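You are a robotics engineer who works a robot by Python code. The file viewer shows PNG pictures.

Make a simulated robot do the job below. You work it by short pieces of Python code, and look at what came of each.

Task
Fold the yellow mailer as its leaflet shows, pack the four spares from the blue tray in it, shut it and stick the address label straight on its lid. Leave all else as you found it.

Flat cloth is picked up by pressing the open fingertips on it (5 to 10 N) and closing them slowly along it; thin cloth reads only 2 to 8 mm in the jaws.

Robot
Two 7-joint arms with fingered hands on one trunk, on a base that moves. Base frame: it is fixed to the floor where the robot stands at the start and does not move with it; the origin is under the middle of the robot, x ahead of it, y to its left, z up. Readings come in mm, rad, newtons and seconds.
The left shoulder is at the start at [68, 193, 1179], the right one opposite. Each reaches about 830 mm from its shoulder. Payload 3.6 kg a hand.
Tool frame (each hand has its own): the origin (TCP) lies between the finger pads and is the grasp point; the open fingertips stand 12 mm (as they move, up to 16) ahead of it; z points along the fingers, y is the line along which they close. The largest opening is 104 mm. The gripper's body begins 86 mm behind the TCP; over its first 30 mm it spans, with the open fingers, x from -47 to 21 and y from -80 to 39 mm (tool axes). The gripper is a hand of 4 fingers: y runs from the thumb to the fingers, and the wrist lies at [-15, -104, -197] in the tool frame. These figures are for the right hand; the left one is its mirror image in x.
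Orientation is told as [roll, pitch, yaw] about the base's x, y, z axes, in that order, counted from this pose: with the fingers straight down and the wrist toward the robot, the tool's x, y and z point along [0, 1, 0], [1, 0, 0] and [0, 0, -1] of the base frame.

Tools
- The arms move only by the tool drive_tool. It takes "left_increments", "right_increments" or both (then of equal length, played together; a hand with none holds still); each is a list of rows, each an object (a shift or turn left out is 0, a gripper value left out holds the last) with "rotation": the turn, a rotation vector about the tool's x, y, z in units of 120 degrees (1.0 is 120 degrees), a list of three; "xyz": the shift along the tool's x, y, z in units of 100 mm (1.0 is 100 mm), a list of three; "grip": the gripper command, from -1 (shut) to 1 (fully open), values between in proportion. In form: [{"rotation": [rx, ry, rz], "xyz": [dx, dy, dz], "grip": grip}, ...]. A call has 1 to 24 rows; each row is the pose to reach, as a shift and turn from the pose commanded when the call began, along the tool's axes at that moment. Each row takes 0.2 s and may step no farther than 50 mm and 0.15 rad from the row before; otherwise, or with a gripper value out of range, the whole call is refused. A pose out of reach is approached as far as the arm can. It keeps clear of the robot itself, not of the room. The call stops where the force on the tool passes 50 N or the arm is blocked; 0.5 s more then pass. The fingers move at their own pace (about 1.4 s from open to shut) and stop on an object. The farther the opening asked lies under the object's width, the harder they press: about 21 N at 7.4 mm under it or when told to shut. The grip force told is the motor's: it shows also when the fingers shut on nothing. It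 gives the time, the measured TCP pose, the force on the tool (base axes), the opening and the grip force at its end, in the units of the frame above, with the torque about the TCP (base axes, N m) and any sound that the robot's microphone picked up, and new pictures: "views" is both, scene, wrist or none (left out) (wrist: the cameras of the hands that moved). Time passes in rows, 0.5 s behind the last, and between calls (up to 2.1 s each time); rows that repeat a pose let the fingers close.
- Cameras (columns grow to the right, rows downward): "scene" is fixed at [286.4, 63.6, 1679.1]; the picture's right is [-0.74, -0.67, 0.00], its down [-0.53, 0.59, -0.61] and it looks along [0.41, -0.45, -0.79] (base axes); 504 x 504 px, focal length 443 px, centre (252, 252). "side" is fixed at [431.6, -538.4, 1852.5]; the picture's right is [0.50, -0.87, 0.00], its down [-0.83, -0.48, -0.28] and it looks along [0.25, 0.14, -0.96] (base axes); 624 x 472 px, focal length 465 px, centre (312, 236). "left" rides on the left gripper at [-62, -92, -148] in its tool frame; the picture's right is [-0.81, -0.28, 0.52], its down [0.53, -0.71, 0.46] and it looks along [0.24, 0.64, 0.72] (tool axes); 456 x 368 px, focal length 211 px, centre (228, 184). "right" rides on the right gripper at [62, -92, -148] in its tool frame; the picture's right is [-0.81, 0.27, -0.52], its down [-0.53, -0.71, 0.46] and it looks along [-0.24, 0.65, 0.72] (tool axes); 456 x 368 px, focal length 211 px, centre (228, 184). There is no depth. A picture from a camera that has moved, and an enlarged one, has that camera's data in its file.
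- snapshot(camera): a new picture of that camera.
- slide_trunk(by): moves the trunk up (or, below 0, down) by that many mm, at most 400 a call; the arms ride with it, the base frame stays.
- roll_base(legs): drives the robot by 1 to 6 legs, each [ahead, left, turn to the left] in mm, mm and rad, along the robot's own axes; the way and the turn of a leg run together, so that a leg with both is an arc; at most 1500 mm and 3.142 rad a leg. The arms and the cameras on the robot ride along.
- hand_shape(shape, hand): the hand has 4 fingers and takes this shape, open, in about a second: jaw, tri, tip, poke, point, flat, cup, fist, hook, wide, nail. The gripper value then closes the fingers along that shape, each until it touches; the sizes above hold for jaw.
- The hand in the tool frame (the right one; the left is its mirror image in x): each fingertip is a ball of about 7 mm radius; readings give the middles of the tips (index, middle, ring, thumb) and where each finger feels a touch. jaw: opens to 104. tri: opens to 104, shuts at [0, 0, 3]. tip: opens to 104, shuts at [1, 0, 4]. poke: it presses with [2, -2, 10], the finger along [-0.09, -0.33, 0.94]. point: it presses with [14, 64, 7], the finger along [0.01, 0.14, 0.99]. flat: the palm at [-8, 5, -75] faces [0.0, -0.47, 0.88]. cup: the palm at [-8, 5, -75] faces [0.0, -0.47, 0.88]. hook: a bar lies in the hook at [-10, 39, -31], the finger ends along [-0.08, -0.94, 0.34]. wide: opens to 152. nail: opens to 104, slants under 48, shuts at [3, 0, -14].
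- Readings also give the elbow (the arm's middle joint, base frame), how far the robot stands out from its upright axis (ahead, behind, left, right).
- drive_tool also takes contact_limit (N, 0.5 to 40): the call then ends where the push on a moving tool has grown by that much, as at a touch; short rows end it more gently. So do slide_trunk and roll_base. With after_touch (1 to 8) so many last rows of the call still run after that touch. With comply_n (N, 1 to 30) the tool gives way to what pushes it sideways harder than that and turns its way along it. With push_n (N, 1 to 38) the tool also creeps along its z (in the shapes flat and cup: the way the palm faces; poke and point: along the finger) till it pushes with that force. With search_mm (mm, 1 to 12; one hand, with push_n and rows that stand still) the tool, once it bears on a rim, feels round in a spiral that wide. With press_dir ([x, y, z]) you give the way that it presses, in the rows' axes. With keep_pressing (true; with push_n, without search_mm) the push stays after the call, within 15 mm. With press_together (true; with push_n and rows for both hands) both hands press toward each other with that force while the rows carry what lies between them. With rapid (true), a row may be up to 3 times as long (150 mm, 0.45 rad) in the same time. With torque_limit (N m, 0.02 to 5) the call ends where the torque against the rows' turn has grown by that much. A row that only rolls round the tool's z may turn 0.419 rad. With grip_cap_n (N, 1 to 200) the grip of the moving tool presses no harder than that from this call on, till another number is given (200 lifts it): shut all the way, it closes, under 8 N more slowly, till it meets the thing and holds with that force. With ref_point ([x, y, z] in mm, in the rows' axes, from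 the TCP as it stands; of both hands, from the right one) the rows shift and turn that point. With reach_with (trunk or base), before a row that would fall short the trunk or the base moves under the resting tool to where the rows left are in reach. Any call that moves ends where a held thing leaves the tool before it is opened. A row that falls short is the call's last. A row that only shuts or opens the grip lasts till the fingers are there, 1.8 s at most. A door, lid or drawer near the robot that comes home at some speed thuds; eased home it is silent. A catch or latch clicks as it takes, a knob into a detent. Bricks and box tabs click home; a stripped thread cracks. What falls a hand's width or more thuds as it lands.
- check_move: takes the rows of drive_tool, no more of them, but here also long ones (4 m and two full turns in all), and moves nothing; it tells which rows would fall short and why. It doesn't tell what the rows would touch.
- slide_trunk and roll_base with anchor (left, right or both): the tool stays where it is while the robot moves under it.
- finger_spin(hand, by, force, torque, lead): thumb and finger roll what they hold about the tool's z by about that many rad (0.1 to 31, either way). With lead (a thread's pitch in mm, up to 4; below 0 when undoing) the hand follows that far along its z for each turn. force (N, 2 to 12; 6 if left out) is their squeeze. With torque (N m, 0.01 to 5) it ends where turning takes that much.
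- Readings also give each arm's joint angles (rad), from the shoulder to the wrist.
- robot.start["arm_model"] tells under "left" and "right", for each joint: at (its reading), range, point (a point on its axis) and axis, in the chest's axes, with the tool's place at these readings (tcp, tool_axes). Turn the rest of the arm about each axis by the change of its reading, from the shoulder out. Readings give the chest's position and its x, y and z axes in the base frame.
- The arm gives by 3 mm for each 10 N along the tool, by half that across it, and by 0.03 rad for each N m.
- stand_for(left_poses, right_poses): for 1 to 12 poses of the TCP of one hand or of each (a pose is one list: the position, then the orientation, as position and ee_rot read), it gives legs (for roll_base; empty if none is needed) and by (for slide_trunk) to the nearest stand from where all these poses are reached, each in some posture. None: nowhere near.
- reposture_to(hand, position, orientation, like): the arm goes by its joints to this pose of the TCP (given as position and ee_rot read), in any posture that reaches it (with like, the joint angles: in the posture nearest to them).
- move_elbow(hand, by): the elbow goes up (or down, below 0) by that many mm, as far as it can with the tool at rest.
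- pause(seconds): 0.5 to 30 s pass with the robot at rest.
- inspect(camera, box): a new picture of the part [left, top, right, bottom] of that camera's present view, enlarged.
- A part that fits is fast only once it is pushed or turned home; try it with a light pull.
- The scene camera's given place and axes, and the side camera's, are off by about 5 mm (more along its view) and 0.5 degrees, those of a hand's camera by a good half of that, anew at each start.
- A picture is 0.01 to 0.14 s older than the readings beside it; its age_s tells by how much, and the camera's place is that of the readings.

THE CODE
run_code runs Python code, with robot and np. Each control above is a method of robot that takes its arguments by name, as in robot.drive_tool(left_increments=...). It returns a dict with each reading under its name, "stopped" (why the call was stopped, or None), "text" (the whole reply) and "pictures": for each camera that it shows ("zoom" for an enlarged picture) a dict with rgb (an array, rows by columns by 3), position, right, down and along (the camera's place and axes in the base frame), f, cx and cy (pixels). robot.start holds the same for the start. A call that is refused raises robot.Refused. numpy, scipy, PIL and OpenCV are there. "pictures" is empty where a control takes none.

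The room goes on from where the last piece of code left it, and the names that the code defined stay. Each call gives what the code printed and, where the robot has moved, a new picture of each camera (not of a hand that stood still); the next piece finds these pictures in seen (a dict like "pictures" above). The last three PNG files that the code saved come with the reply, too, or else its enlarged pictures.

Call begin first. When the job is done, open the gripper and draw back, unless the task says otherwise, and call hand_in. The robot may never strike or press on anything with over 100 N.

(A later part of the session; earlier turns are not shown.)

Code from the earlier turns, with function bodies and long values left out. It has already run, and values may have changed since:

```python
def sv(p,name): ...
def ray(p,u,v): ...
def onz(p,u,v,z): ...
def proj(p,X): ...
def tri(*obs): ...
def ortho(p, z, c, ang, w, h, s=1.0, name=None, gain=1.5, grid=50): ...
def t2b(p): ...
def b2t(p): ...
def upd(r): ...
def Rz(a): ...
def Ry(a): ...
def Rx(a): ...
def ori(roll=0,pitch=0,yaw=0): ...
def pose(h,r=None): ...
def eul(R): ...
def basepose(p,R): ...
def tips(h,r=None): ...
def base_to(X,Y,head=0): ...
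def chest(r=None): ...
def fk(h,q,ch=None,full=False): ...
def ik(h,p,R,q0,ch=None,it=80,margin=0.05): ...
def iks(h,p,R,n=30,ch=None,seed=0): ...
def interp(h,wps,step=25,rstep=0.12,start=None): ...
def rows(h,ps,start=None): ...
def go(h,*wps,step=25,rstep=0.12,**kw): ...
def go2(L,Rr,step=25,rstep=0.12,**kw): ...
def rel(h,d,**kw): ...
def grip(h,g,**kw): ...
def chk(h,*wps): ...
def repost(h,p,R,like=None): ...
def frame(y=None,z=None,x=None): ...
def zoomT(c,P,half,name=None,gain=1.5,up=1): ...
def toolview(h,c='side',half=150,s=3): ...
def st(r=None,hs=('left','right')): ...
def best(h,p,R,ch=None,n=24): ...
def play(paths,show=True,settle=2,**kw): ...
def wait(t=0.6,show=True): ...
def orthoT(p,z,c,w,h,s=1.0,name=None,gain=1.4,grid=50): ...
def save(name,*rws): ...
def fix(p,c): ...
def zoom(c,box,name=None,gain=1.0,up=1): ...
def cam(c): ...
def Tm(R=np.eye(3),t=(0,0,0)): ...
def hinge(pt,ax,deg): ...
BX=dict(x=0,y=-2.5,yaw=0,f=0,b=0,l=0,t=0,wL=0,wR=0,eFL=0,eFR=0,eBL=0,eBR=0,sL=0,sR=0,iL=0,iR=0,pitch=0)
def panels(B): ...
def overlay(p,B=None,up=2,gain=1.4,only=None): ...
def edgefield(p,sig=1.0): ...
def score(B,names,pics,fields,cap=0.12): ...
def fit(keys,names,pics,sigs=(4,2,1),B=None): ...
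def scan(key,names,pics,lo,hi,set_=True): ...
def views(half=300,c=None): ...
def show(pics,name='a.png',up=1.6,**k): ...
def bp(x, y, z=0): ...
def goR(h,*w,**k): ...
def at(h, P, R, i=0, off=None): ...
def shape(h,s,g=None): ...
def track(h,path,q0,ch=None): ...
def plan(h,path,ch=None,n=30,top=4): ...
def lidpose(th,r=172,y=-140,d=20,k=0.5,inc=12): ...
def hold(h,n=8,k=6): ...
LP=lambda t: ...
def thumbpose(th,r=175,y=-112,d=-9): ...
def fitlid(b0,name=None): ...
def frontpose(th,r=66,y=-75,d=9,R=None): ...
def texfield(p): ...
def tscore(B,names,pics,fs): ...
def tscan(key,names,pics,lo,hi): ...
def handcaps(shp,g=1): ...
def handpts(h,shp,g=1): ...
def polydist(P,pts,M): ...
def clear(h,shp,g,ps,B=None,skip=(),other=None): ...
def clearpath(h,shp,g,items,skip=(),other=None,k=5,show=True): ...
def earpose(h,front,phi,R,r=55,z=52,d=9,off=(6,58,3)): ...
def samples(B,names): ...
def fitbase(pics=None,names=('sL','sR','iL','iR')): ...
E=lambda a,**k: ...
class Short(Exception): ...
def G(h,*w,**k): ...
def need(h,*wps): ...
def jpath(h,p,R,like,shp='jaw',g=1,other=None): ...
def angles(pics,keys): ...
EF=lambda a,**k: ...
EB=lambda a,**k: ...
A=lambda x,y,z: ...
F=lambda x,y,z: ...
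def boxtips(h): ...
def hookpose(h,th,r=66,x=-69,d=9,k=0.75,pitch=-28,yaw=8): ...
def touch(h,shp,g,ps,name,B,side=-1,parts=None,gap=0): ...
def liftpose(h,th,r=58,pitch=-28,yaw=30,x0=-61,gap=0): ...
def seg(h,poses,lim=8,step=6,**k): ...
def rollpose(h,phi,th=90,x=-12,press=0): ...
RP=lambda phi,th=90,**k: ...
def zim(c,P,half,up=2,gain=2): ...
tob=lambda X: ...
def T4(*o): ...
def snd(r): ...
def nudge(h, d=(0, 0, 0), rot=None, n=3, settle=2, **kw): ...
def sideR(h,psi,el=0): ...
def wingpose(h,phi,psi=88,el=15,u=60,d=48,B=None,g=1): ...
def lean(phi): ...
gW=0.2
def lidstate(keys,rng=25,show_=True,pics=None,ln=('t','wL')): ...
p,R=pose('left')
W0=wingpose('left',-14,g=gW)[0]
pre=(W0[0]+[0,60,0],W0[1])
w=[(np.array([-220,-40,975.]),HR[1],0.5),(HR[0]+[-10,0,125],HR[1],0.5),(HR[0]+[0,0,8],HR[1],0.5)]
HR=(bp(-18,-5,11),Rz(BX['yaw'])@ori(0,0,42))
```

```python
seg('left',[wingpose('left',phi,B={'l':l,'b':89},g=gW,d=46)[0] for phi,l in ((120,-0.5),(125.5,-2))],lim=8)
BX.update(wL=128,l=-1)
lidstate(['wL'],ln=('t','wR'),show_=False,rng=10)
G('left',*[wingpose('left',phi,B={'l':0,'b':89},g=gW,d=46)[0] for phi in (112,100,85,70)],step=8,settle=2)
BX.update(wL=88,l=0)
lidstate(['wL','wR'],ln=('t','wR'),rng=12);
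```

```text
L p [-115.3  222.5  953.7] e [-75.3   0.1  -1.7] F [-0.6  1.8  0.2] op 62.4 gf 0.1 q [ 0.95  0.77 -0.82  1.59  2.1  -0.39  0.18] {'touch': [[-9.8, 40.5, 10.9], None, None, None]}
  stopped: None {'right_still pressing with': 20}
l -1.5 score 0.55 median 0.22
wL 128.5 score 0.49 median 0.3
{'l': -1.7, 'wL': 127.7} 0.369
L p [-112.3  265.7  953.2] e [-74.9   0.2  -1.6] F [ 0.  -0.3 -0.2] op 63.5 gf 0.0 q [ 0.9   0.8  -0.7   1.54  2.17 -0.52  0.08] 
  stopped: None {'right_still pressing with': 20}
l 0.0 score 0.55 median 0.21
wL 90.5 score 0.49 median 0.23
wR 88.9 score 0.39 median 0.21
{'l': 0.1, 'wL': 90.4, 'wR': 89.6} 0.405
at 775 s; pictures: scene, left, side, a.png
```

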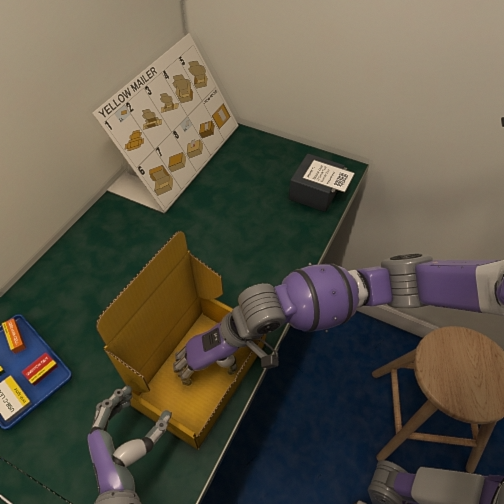

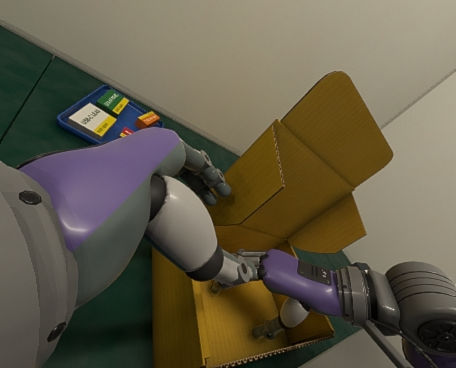

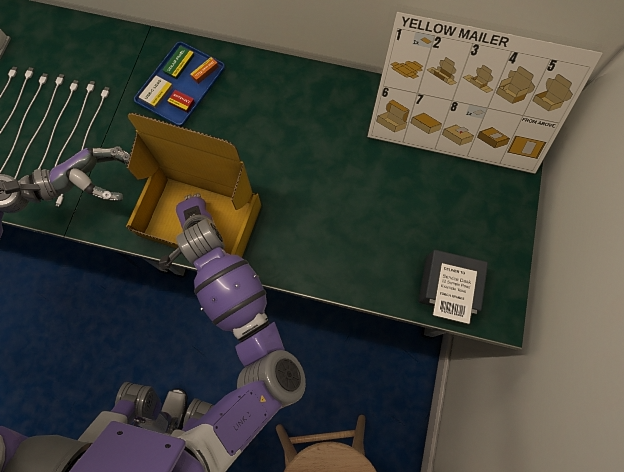

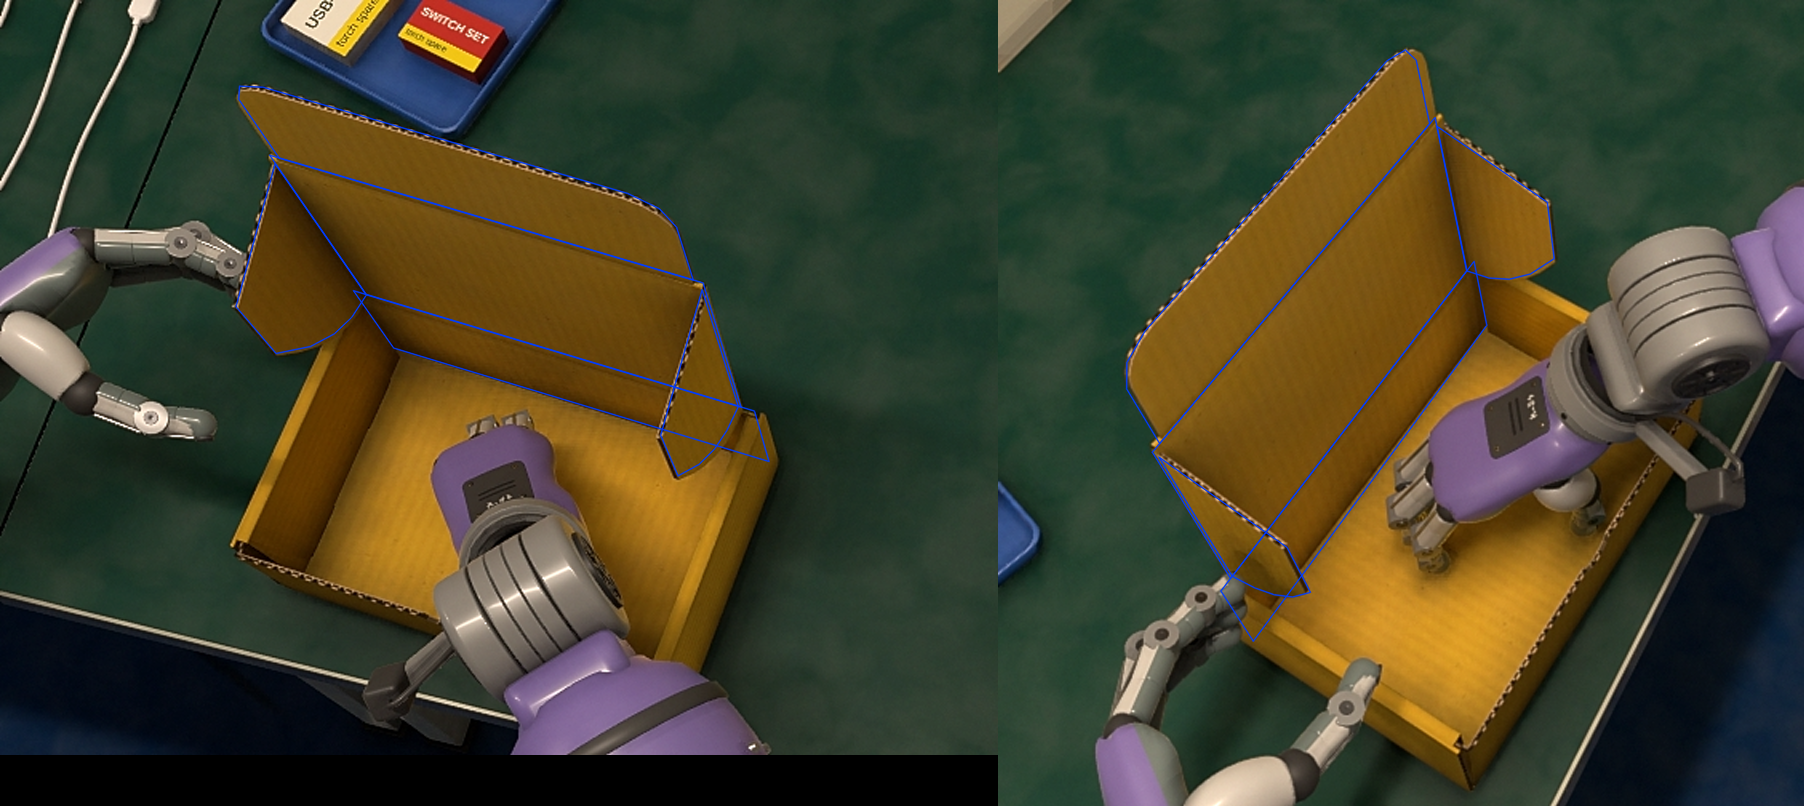

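```python
def tuckpose(tau,lam,al,y=45,d=50):
    B={**BX,'t':tau,'l':lam}; M=panels(B)['t'][1]
    P=(M@np.array([312+d,y,0,1]))[:3]
    R=Rz(BX['yaw'])@ori(0,-(tau+lam+B['b']-90+al),0)
    return at('left',P,R,off=[0,0,3]),B
TK=[(0,0,12),(3,0,20),(10,0,25),(20,0,24),(30,0,20),(42,0,14),(55,-3,8),(68,-7,3),(80,-11,0),(92,-15,-3),(104,-18,-5)]
HR=(bp(-25,-45,11),Rz(BX['yaw'])@ori(0,0,55))
clearpath('right','jaw',0.3,[((HR[0]+[0,0,z],HR[1]),{'t':t}) for z in (0,20) for t in (0,105)],k=6)
for a in TK:
    ps,B=tuckpose(*a); print(a,ps[0].round(),end=''); clearpath('left','jaw',-0.92,[(ps,B)],other=('right','jaw',0.3,HR),k=5)
res=plan('left',[tuckpose(*a)[0] for a in TK])
```

```text
base:-1(M2@0) table:2(M2@0) wR:17(drum0@0) f:20(T0@0) t:25(drum0@1) iR:27(T0@0)
(0, 0, 12) [ -37.  171. 1087.]   t:-3(M2@0) l:40(T2@0) wL:64(G2@0) other:146(cam0-drum0@0) wR:153(I2@0)
(3, 0, 20) [ -40.  171. 1087.]   t:-4(G2@0) l:39(T2@0) wL:64(G2@0) other:121(cam0-drum0@0) wR:153(I2@0)
(10, 0, 25) [ -47.  172. 1086.]   t:-4(G2@0) l:38(T2@0) wL:64(G2@0) other:94(cam0-drum0@0) wR:153(I2@0)
(20, 0, 24) [ -56.  172. 1083.]   t:-4(G2@0) l:38(T2@0) wL:64(G2@0) other:75(cam0-drum0@0) wR:153(I2@0)
(30, 0, 20) [ -64.  173. 1079.]   t:-4(G2@0) l:39(T2@0) wL:63(G2@0) other:64(cam0-drum0@0) wR:153(I2@0)
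(42, 0, 14) [ -73.  173. 1073.]   t:-4(G2@0) l:39(T2@0) other:54(cam0-drum0@0) wL:61(G2@0) wR:152(I2@0)
(55, -3, 8) [ -71.  173. 1066.]   t:-3(M2@0) l:40(T2@0) other:45(cam0-drum0@0) wL:57(G2@0) f:145(drum0@0)
(68, -7, 3) [ -65.  173. 1059.]   t:-4(M2@0) other:36(cam0-drum0@0) l:41(M2@0) wL:51(G2@0) f:121(drum0@0)
(80, -11, 0) [ -57.  172. 1050.]   t:-4(M2@0) other:29(cam0-drum0@0) l:40(M2@0) wL:45(G2@0) f:92(drum0@0)
(92, -15, -3) [ -49.  172. 1041.]   t:-4(M2@0) other:24(cam0-cam0@0) wL:39(G2@0) l:40(M2@0) f:62(drum0@0)
(104, -18, -5) [ -43.  171. 1030.]   t:-4(M2@0) f:23(drum0@0) other:29(cam0-palm0@0) wL:34(G2@0) l:38(T2@0)
   0.49 11 [ 1.91  0.39 -1.35  1.6   0.76 -1.39  1.12] [ 1.5   0.4  -1.78  1.58 -1.03 -1.47  2.04] [-309.  446. 1206.]
   0.33 11 [ 2.16  0.41 -1.69  1.6   0.94 -1.2   1.29] [ 1.73  0.31 -2.12  1.58 -0.79 -1.68  2.2 ] [-313.  449. 1269.]
   0.31 11 [ 1.34 -0.08 -0.43  1.6   0.01 -1.7   0.39] [ 0.7   0.07 -0.59  1.58 -1.89 -0.57  1.93] [-342.  316. 1056.]
   0.05 11 [ 2.71  0.08 -2.52  1.6   1.35 -0.58  1.64] [ 1.97  0.1  -2.51  1.58 -0.42 -1.87  2.48] [-359.  361. 1411.]
at 775 s; pictures: none, as the robot has not moved
```

```python
p,R=pose('right')
G('right',(p+[0,0,14],R,0.3),step=7)
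G('right',(HR[0]+[0,0,8],HR[1],0.3),step=15)
G('right',(HR[0]-[0,0,4],HR[1],0.3),step=3,contact_limit=4)
r=hold('right',22,8)
p,R=pose('left')
T0=tuckpose(0,0,12,y=52)[0]; up=(T0[0]-T0[1][:,2]*55,T0[1])
w=[(p+[0,55,0],R),(np.array([-140,330,1080.]),R),(np.array([-110,240,1170.]),up[1],-0.2),(up[0],up[1],-0.2)]
print(chk('left',*w,T0,*[tuckpose(*a,y=52)[0] for a in TK]))
G('left',*w,step=22,settle=1)
lidstate(['t'],ln=('wL','wR'),rng=8);
```

```text
R p [-142.5  126.7  817.7] e [ 0.1 -0.2 38.7] F [-0.1  0.2 -0.1] op 65.2 gf 0.1 q [ 1.    0.44 -0.84  1.66  0.63 -1.1   0.15] 
  stopped: stopped in row 4 (right hand): the held thing left the tool; the commanded pose is now the measured one 
R p [-140.1  129.8  830. ] e [ 0.1 -0.6 38.7] F [-0.2 -0.   0.2] op 65.3 gf 0.1 q [ 1.01  0.43 -0.84  1.67  0.63 -1.12  0.16] 
R p [-152.    88.6  818.6] e [ 0.   0.1 51.7] F [ 0.3  0.1 -0.1] op 65.3 gf 0.1 q [ 1.01  0.56 -0.84  1.66  0.91 -1.05 -0.18] 
R p [-152.    89.5  815.5] e [-0.1 -0.4 51.7] F [-0.4  0.   2.2] op 65.5 gf 0.1 q [ 1.    0.56 -0.84  1.64  0.91 -1.03 -0.19] {'touch': [None, [-7.8, 40.2, 11.8], None, None]}
  stopped: stopped in row 5 (right hand): the force on the tool changed by as much as was asked; the commanded pose now lies on the row's line, as far along as the tool got 
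R p [-150.3   89.9  815.2] e [-0.3 -0.3 51.5] F [-1.8 -0.9 19.3] op 69.3 gf 0.0 q [ 1.01  0.55 -0.84  1.63  0.91 -1.02 -0.19] {'touch': [None, [-8.7, 39.4, 12.5], None, [4.6, -48.1, 10.7]]}
  stopped: None {'right_still pressing with': 22}
every row is in reach
left fingertips at the last pose, as now bent (base frame): [[678.0, -71.0, 1069.0], [675.0, -55.0, 1069.0], [668.0, -40.0, 1070.0], [663.0, -68.0, 993.0]]
L p [ -49.8  180.1 1140.4] e [  0.3 -11.1  -3.6] F [ 0.1 -0.5  0.3] op 40.7 gf 0.1 q [ 1.98  0.41 -1.26  1.63  0.83 -1.49  1.06] 
  stopped: None {'right_still pressing with': 22}
l 1.0999999999999996 score 0.3 median 0.22
t -3.0 score 0.48 median 0.18
{'l': 0.3, 't': -1.0} 0.263
at 788 s; pictures: scene, right, left, side, a.png
```

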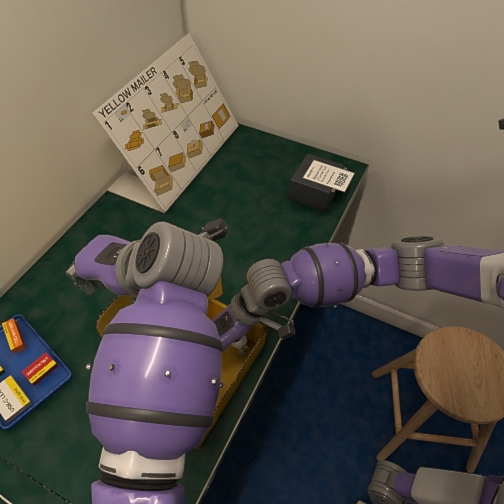

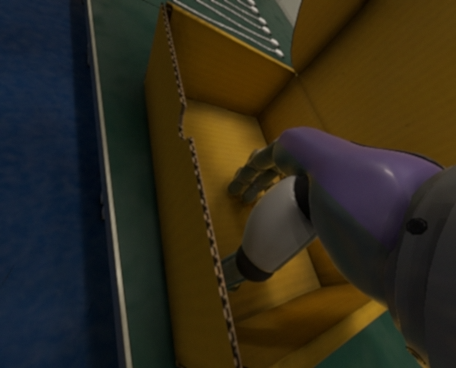

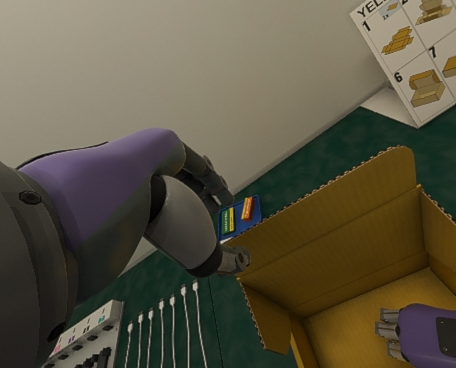

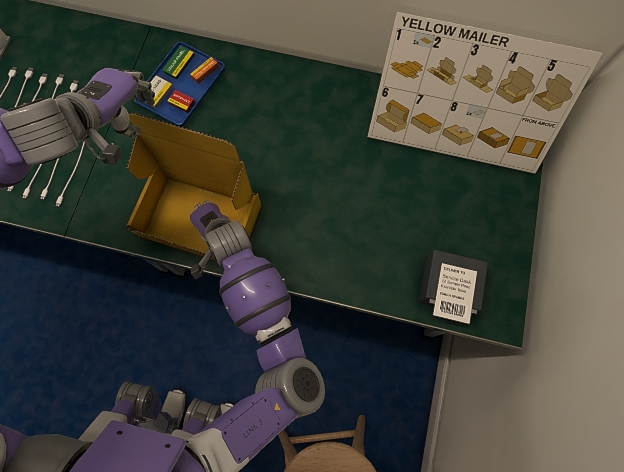

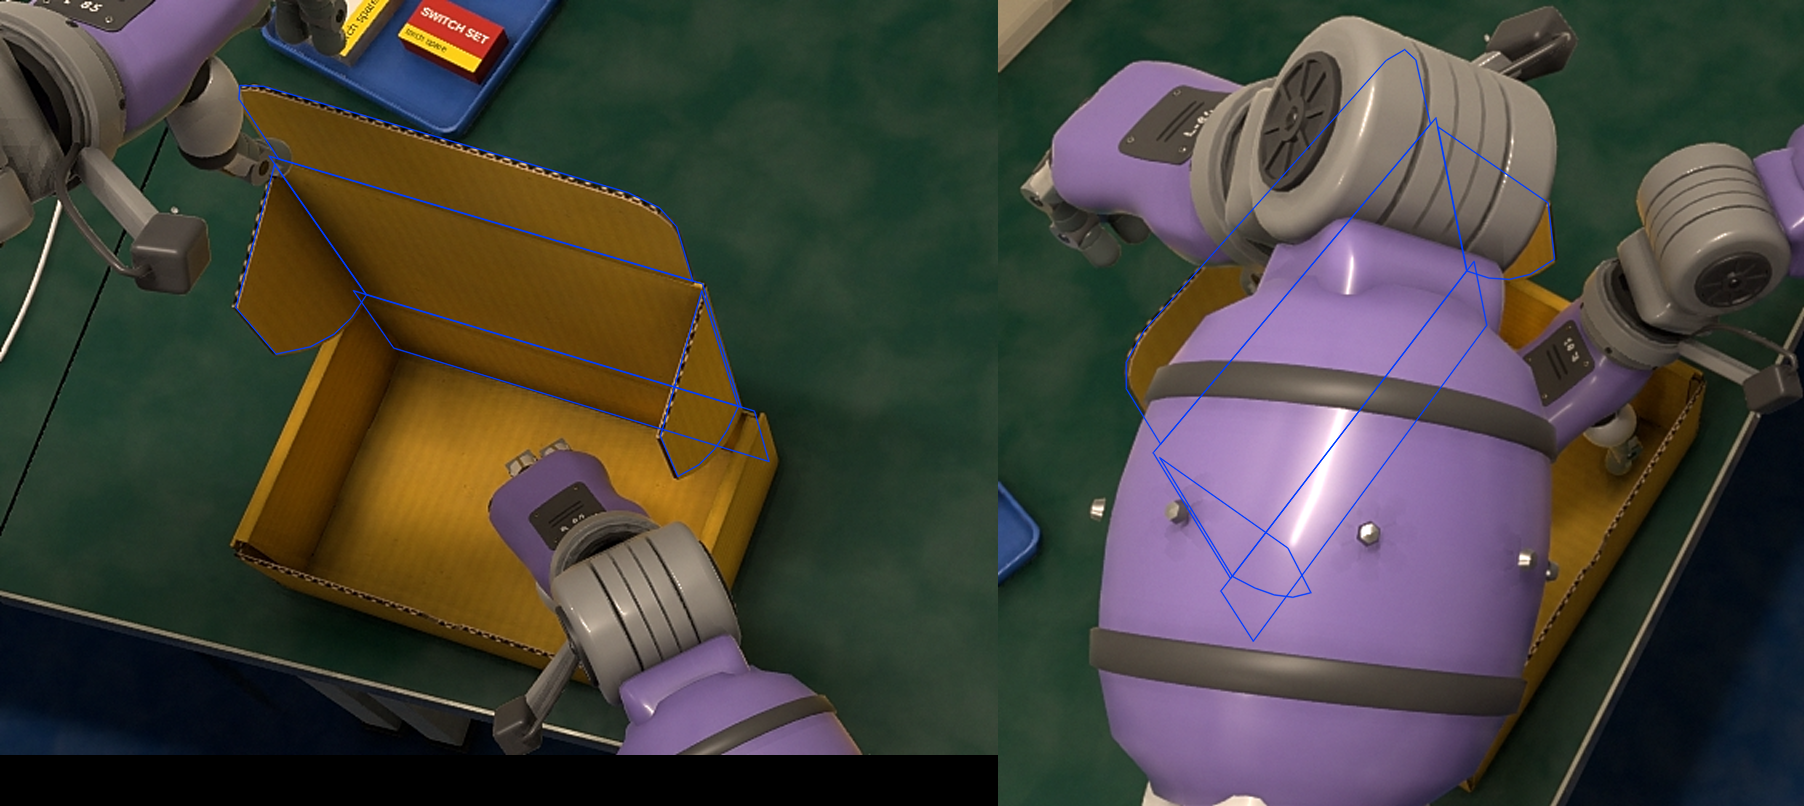

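```python
BX.update(l=0,t=0)
G('left',(T0[0],T0[1],-0.3),step=10,contact_limit=3,settle=1)
r=grip('left',-1)
seg('left',[tuckpose(*a,y=52)[0] for a in TK[1:5]],lim=18,step=4)
BX.update(t=30)
def lidviews(): return [zoomT('side',bp(40,0,180),230),cam('left')]
pics=lidviews(); save('a.png',[overlay(pics[0],only=['t','l','wR','wL'],up=1.5),overlay(pics[1],only=['t','l','wR','wL'],up=2,gain=2)])
```

```text
L p [ -34.2  177.8 1086.4] e [  0.  -11.1  -3.6] F [-0.5 -0.4 -0.7] op 36.9 gf 0.1 q [ 1.89  0.41 -1.31  1.6   0.75 -1.39  1.09] 
  stopped: None {'right_still pressing with': 22}
L p [ -33.6  177.9 1086.4] e [ -0.1 -10.9  -3.6] F [-0.2  0.2  0.1] op 0.0 gf 20.6 q [ 1.89  0.41 -1.31  1.59  0.76 -1.39  1.08] {'touch': [[-7.6, -2.5, 3.5], [10.5, -2.1, 0.8], [27.8, -1.1, 0.0], [-0.5, -3.8, 4.2]]}
  stopped: None {'right_still pressing with': 22}
L p [ -64.2  178.2 1081.3] e [ -0.3 -48.5  -3.4] F [-2.1  1.9  0.2] op 0.0 gf 20.5 q [ 1.66  0.55 -1.51  2.02 -0.2  -1.4   1.54] {'touch': [[-7.9, 3.0, -16.1], [10.1, -2.5, -0.4], [28.7, -1.2, -1.5], [-0.3, -6.7, 3.8]]}
  stopped: None {'right_still pressing with': 22}
at 796 s; pictures: scene, left, side, a.png
```

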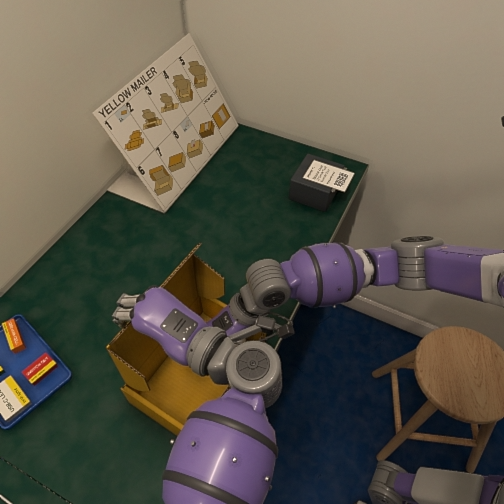

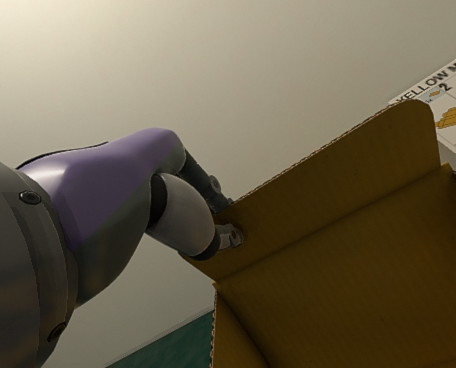

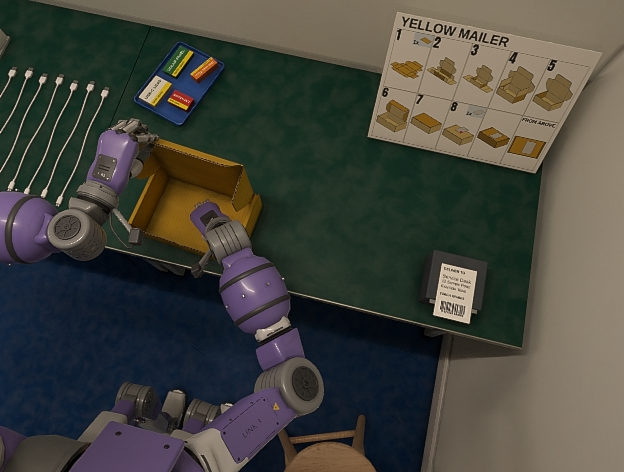

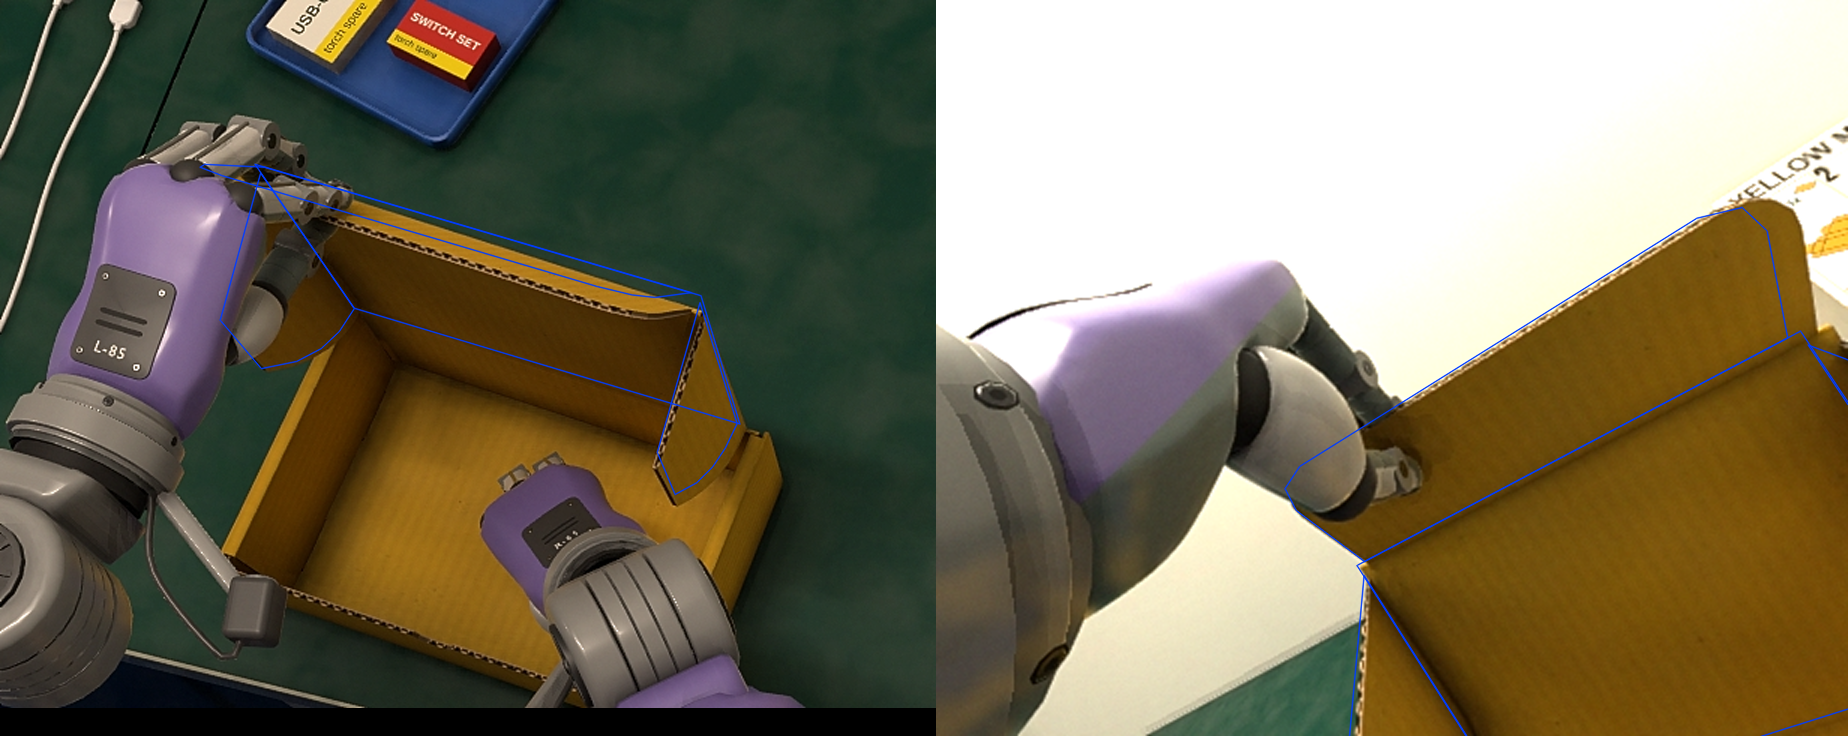

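```python
seg('left',[tuckpose(*a,y=52)[0] for a in TK[5:9]],lim=18,step=4)
BX.update(t=80,l=-9)
def tuckstate(rng=12,sh=True):
    pics=[zoomT('side',bp(40,0,180),230),zoomT('scene',bp(40,0,180),200),cam('left')]
    tscan('l',['wR','wL'],pics,BX['l']-rng,BX['l']+rng); tscan('t',['t'],pics,BX['t']-rng,BX['t']+rng)
    fit(['l','t'],['t','l','wR','wL'],pics,sigs=(2,1))
    if sh: save('a.png',[overlay(p,only=['t','l','wR','wL'],up=1.3) for p in pics])
tuckstate()
```

```text
L p [ -57.4  177.9 1056.7] e [ -0.2 -68.9  -3.5] F [-1.4 -2.4  5.9] op 0.0 gf 21.2 q [ 1.53  0.51 -1.66  1.85 -0.79 -1.4   1.81] {'touch': [[-5.3, -1.1, 3.4], [11.4, -0.8, 2.5], [28.6, -0.7, 0.2], [-0.3, -4.0, 3.0]]}
  stopped: None {'right_still pressing with': 22}
l -13.0 score 0.19 median 0.14
t 90.5 score 0.31 median 0.19
{'l': -9.4, 't': 74.9} 0.236
at 799 s; pictures: scene, left, side
```

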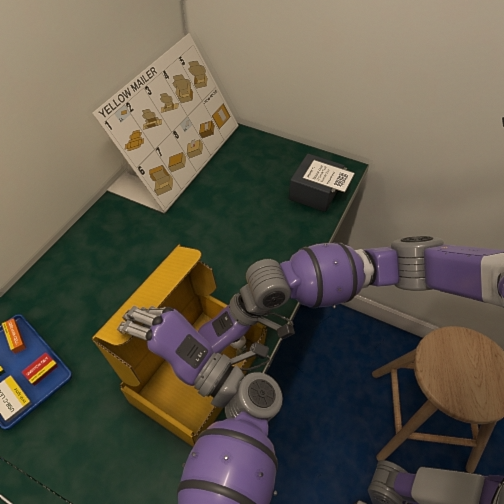

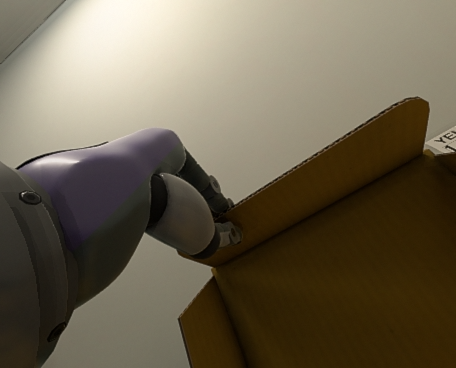

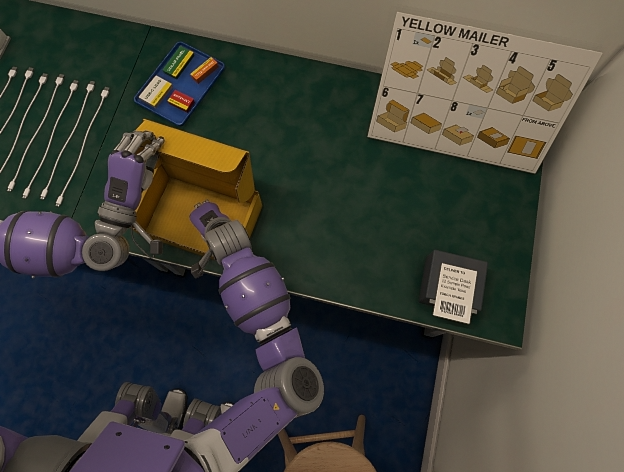

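```python
pics=[zoomT('side',bp(40,0,180),230),zoomT('scene',bp(40,0,180),200),cam('left')]
save('b.png',[overlay(p,only=['t','l','wR','wL'],up=1.3) for p in pics])
```

```text
at 799 s; pictures: none, as the robot has not moved
```

```python
o=[overlay(p,only=['t','l','wR','wL'],up=1.4) for p in pics]
save('b.png',o[:2],[o[2]])
```

```text
at 799 s; pictures: b.png
```

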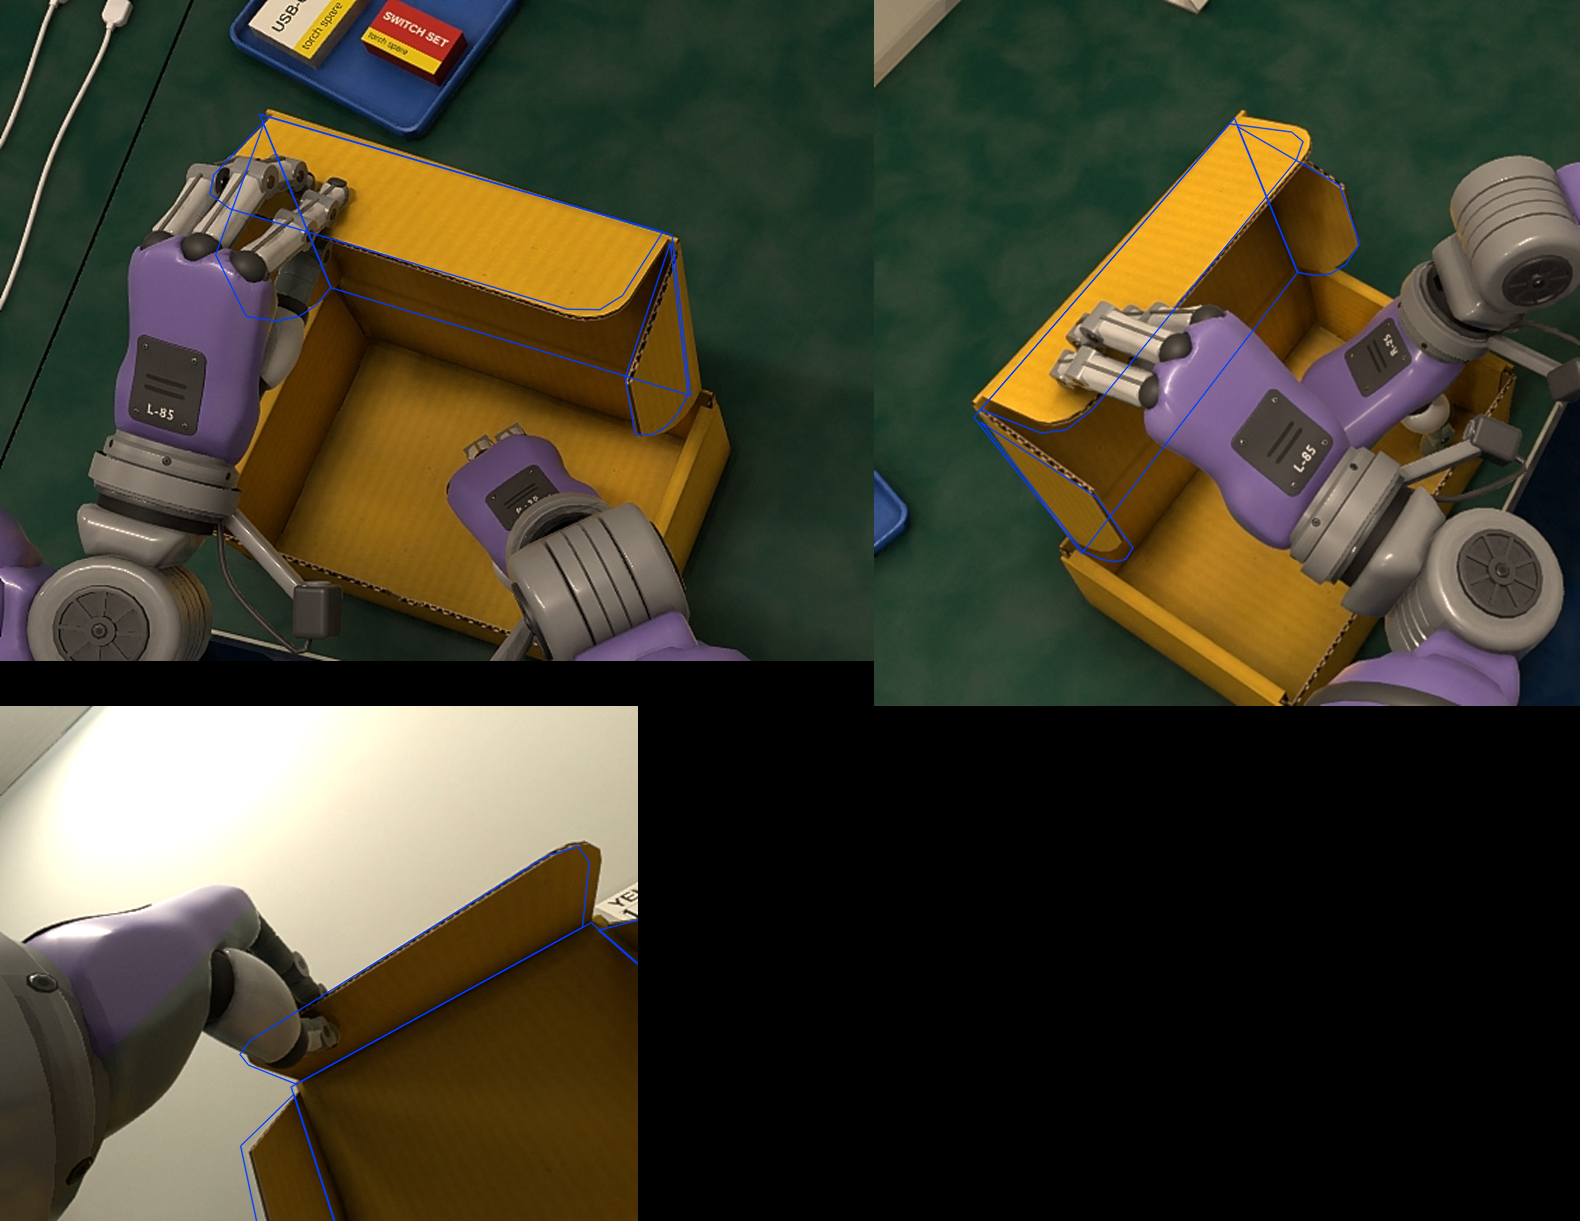

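```python
def tuckstate(rng=10,sh=True):
    pics=[zoomT('side',bp(40,0,180),230),zoomT('scene',bp(40,0,180),200)]
    fit(['l','t','y'],['t','l','wR','wL'],pics,sigs=(3,2,1))
    if sh: save('a.png',[overlay(p,only=['t','l','wR','wL','base'],up=1.5) for p in pics])
y0=BX['y']
seg('left',[tuckpose(*a,y=52)[0] for a in TK[9:]],lim=18,step=4)
BX.update(t=99,l=-16); tuckstate(); BX['y']=y0
```

```text
L p [ -43.7  176.5 1028.8] e [  0.5 -80.4  -4. ] F [-0.4 -3.   7.5] op 0.0 gf 21.3 q [ 1.44  0.43 -1.71  1.58 -1.09 -1.43  2.03] {'touch': [[-6.2, -0.9, 5.1], [10.3, -1.8, 3.5], [29.1, -2.2, 0.8], [-0.3, -4.7, 2.2]]}
  stopped: None {'right_still pressing with': 22}
{'l': -17.3, 't': 115.2, 'y': 128.8} 0.357
at 802 s; pictures: scene, left, side, a.png
```

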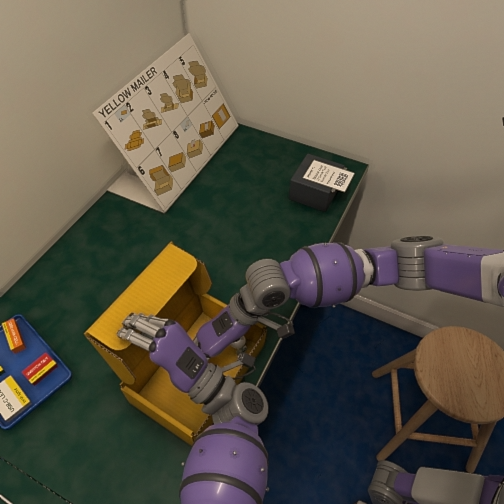

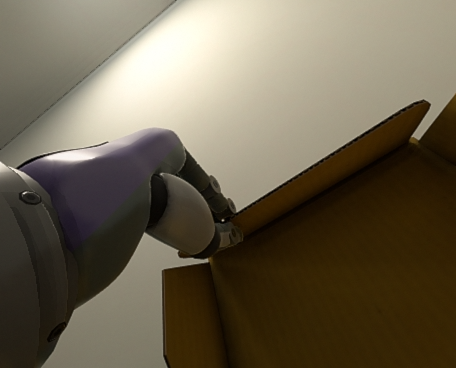

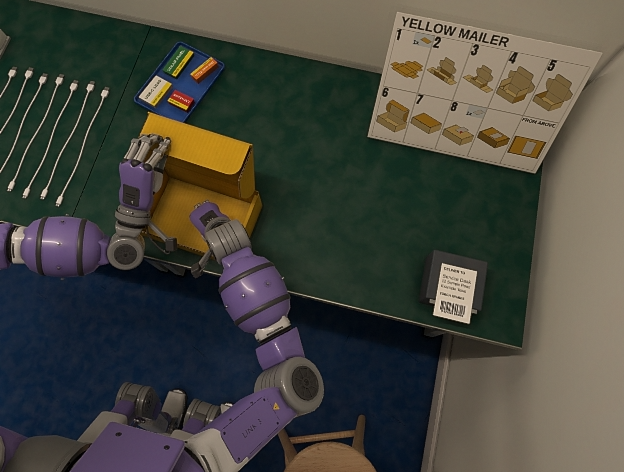

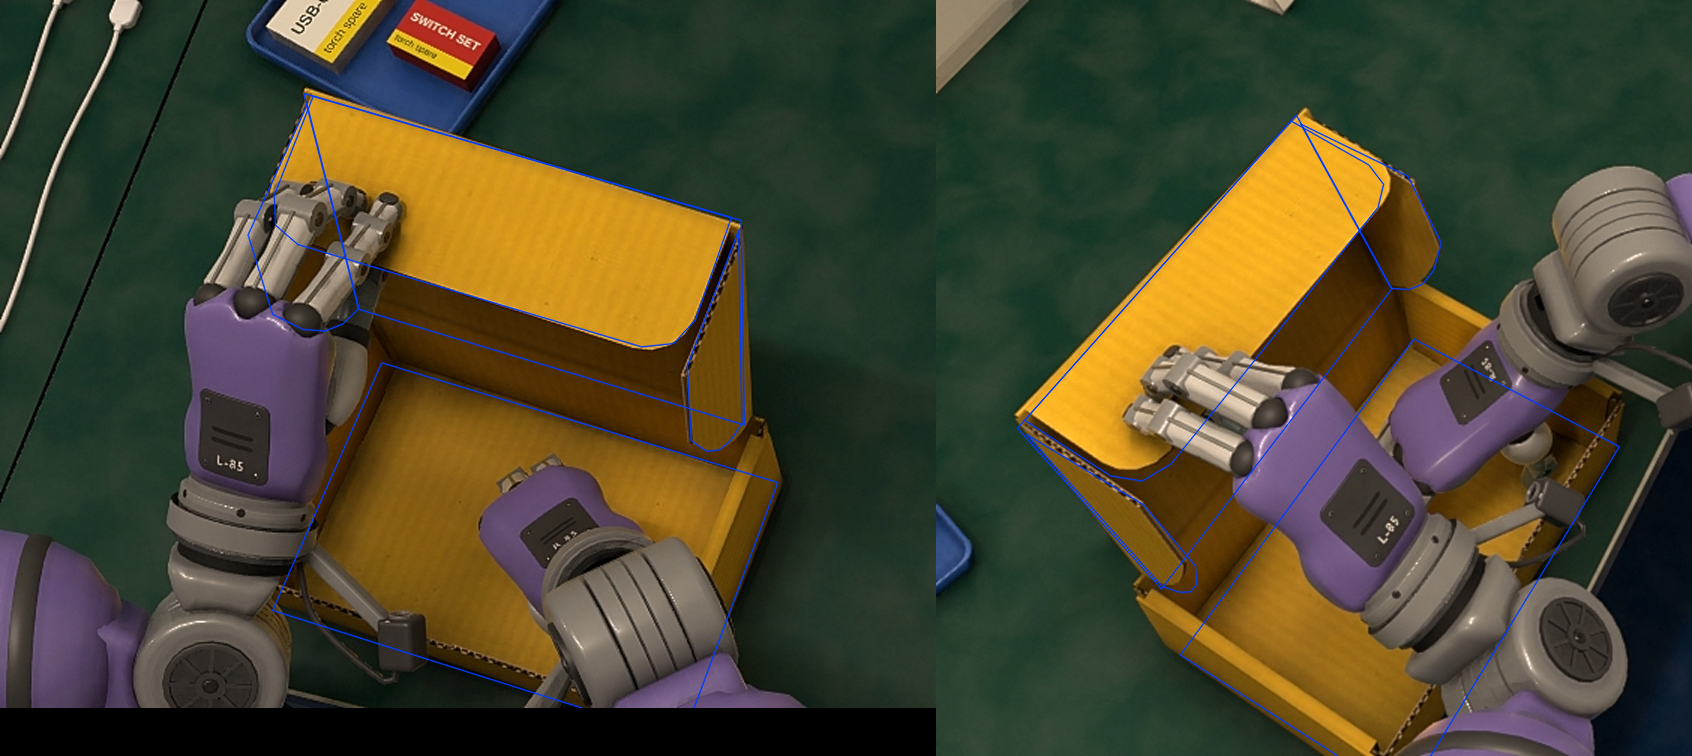

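```python
seg('left',[tuckpose(*a,y=52)[0] for a in ((92,-14,-3),(80,-9,0),(70,-5,0))],lim=18,step=5)
r=grip('left',-0.2)
p,R=pose('left')
G('left',(p-R[:,2]*50,R),(p-R[:,2]*70+[0,130,30],R),step=15,settle=1)
BX.update(t=70,l=-3)
pics=[zoomT('side',bp(20,0,130),230),zoomT('scene',bp(20,0,130),200),cam('left')]
fit(['l','t','b'],['t','l','wR','wL','b'],pics,sigs=(3,2,1))
o=[overlay(p,only=['t','l','wR','wL','b','f'],up=1.4) for p in pics]; save('b.png',o[:2],[o[2]])
```

```text
L p [ -69.3  180.3 1053.8] e [  0.5 -63.8  -3.8] F [-0.4 -5.9 -0.1] op 0.0 gf 20.8 q [ 1.52  0.54 -1.62  1.94 -0.68 -1.4   1.72] {'touch': [[-6.7, -2.8, 3.5], [9.8, -1.6, 2.2], [28.0, -1.6, 0.9], [-1.0, -5.2, 1.7]]}
  stopped: None {'right_still pressing with': 22}
L p [ -70.1  179.9 1054.5] e [  0.5 -64.1  -4.1] F [ 0.2 -0.2  0.1] op 42.3 gf 0.0 q [ 1.52  0.54 -1.62  1.94 -0.69 -1.4   1.72] 
  stopped: None {'right_still pressing with': 22}
L p [-132.   314.9 1112.3] e [  0.5 -63.3  -3.7] F [-0.4  0.4 -0.6] op 42.3 gf 0.1 q [ 1.56  1.08 -1.57  2.39 -0.62 -1.29  1.73] 
  stopped: None {'right_still pressing with': 22}
{'l': 10.6, 't': 70.7, 'b': 77.5} 0.231
at 810 s; pictures: scene, left, side, b.png
```

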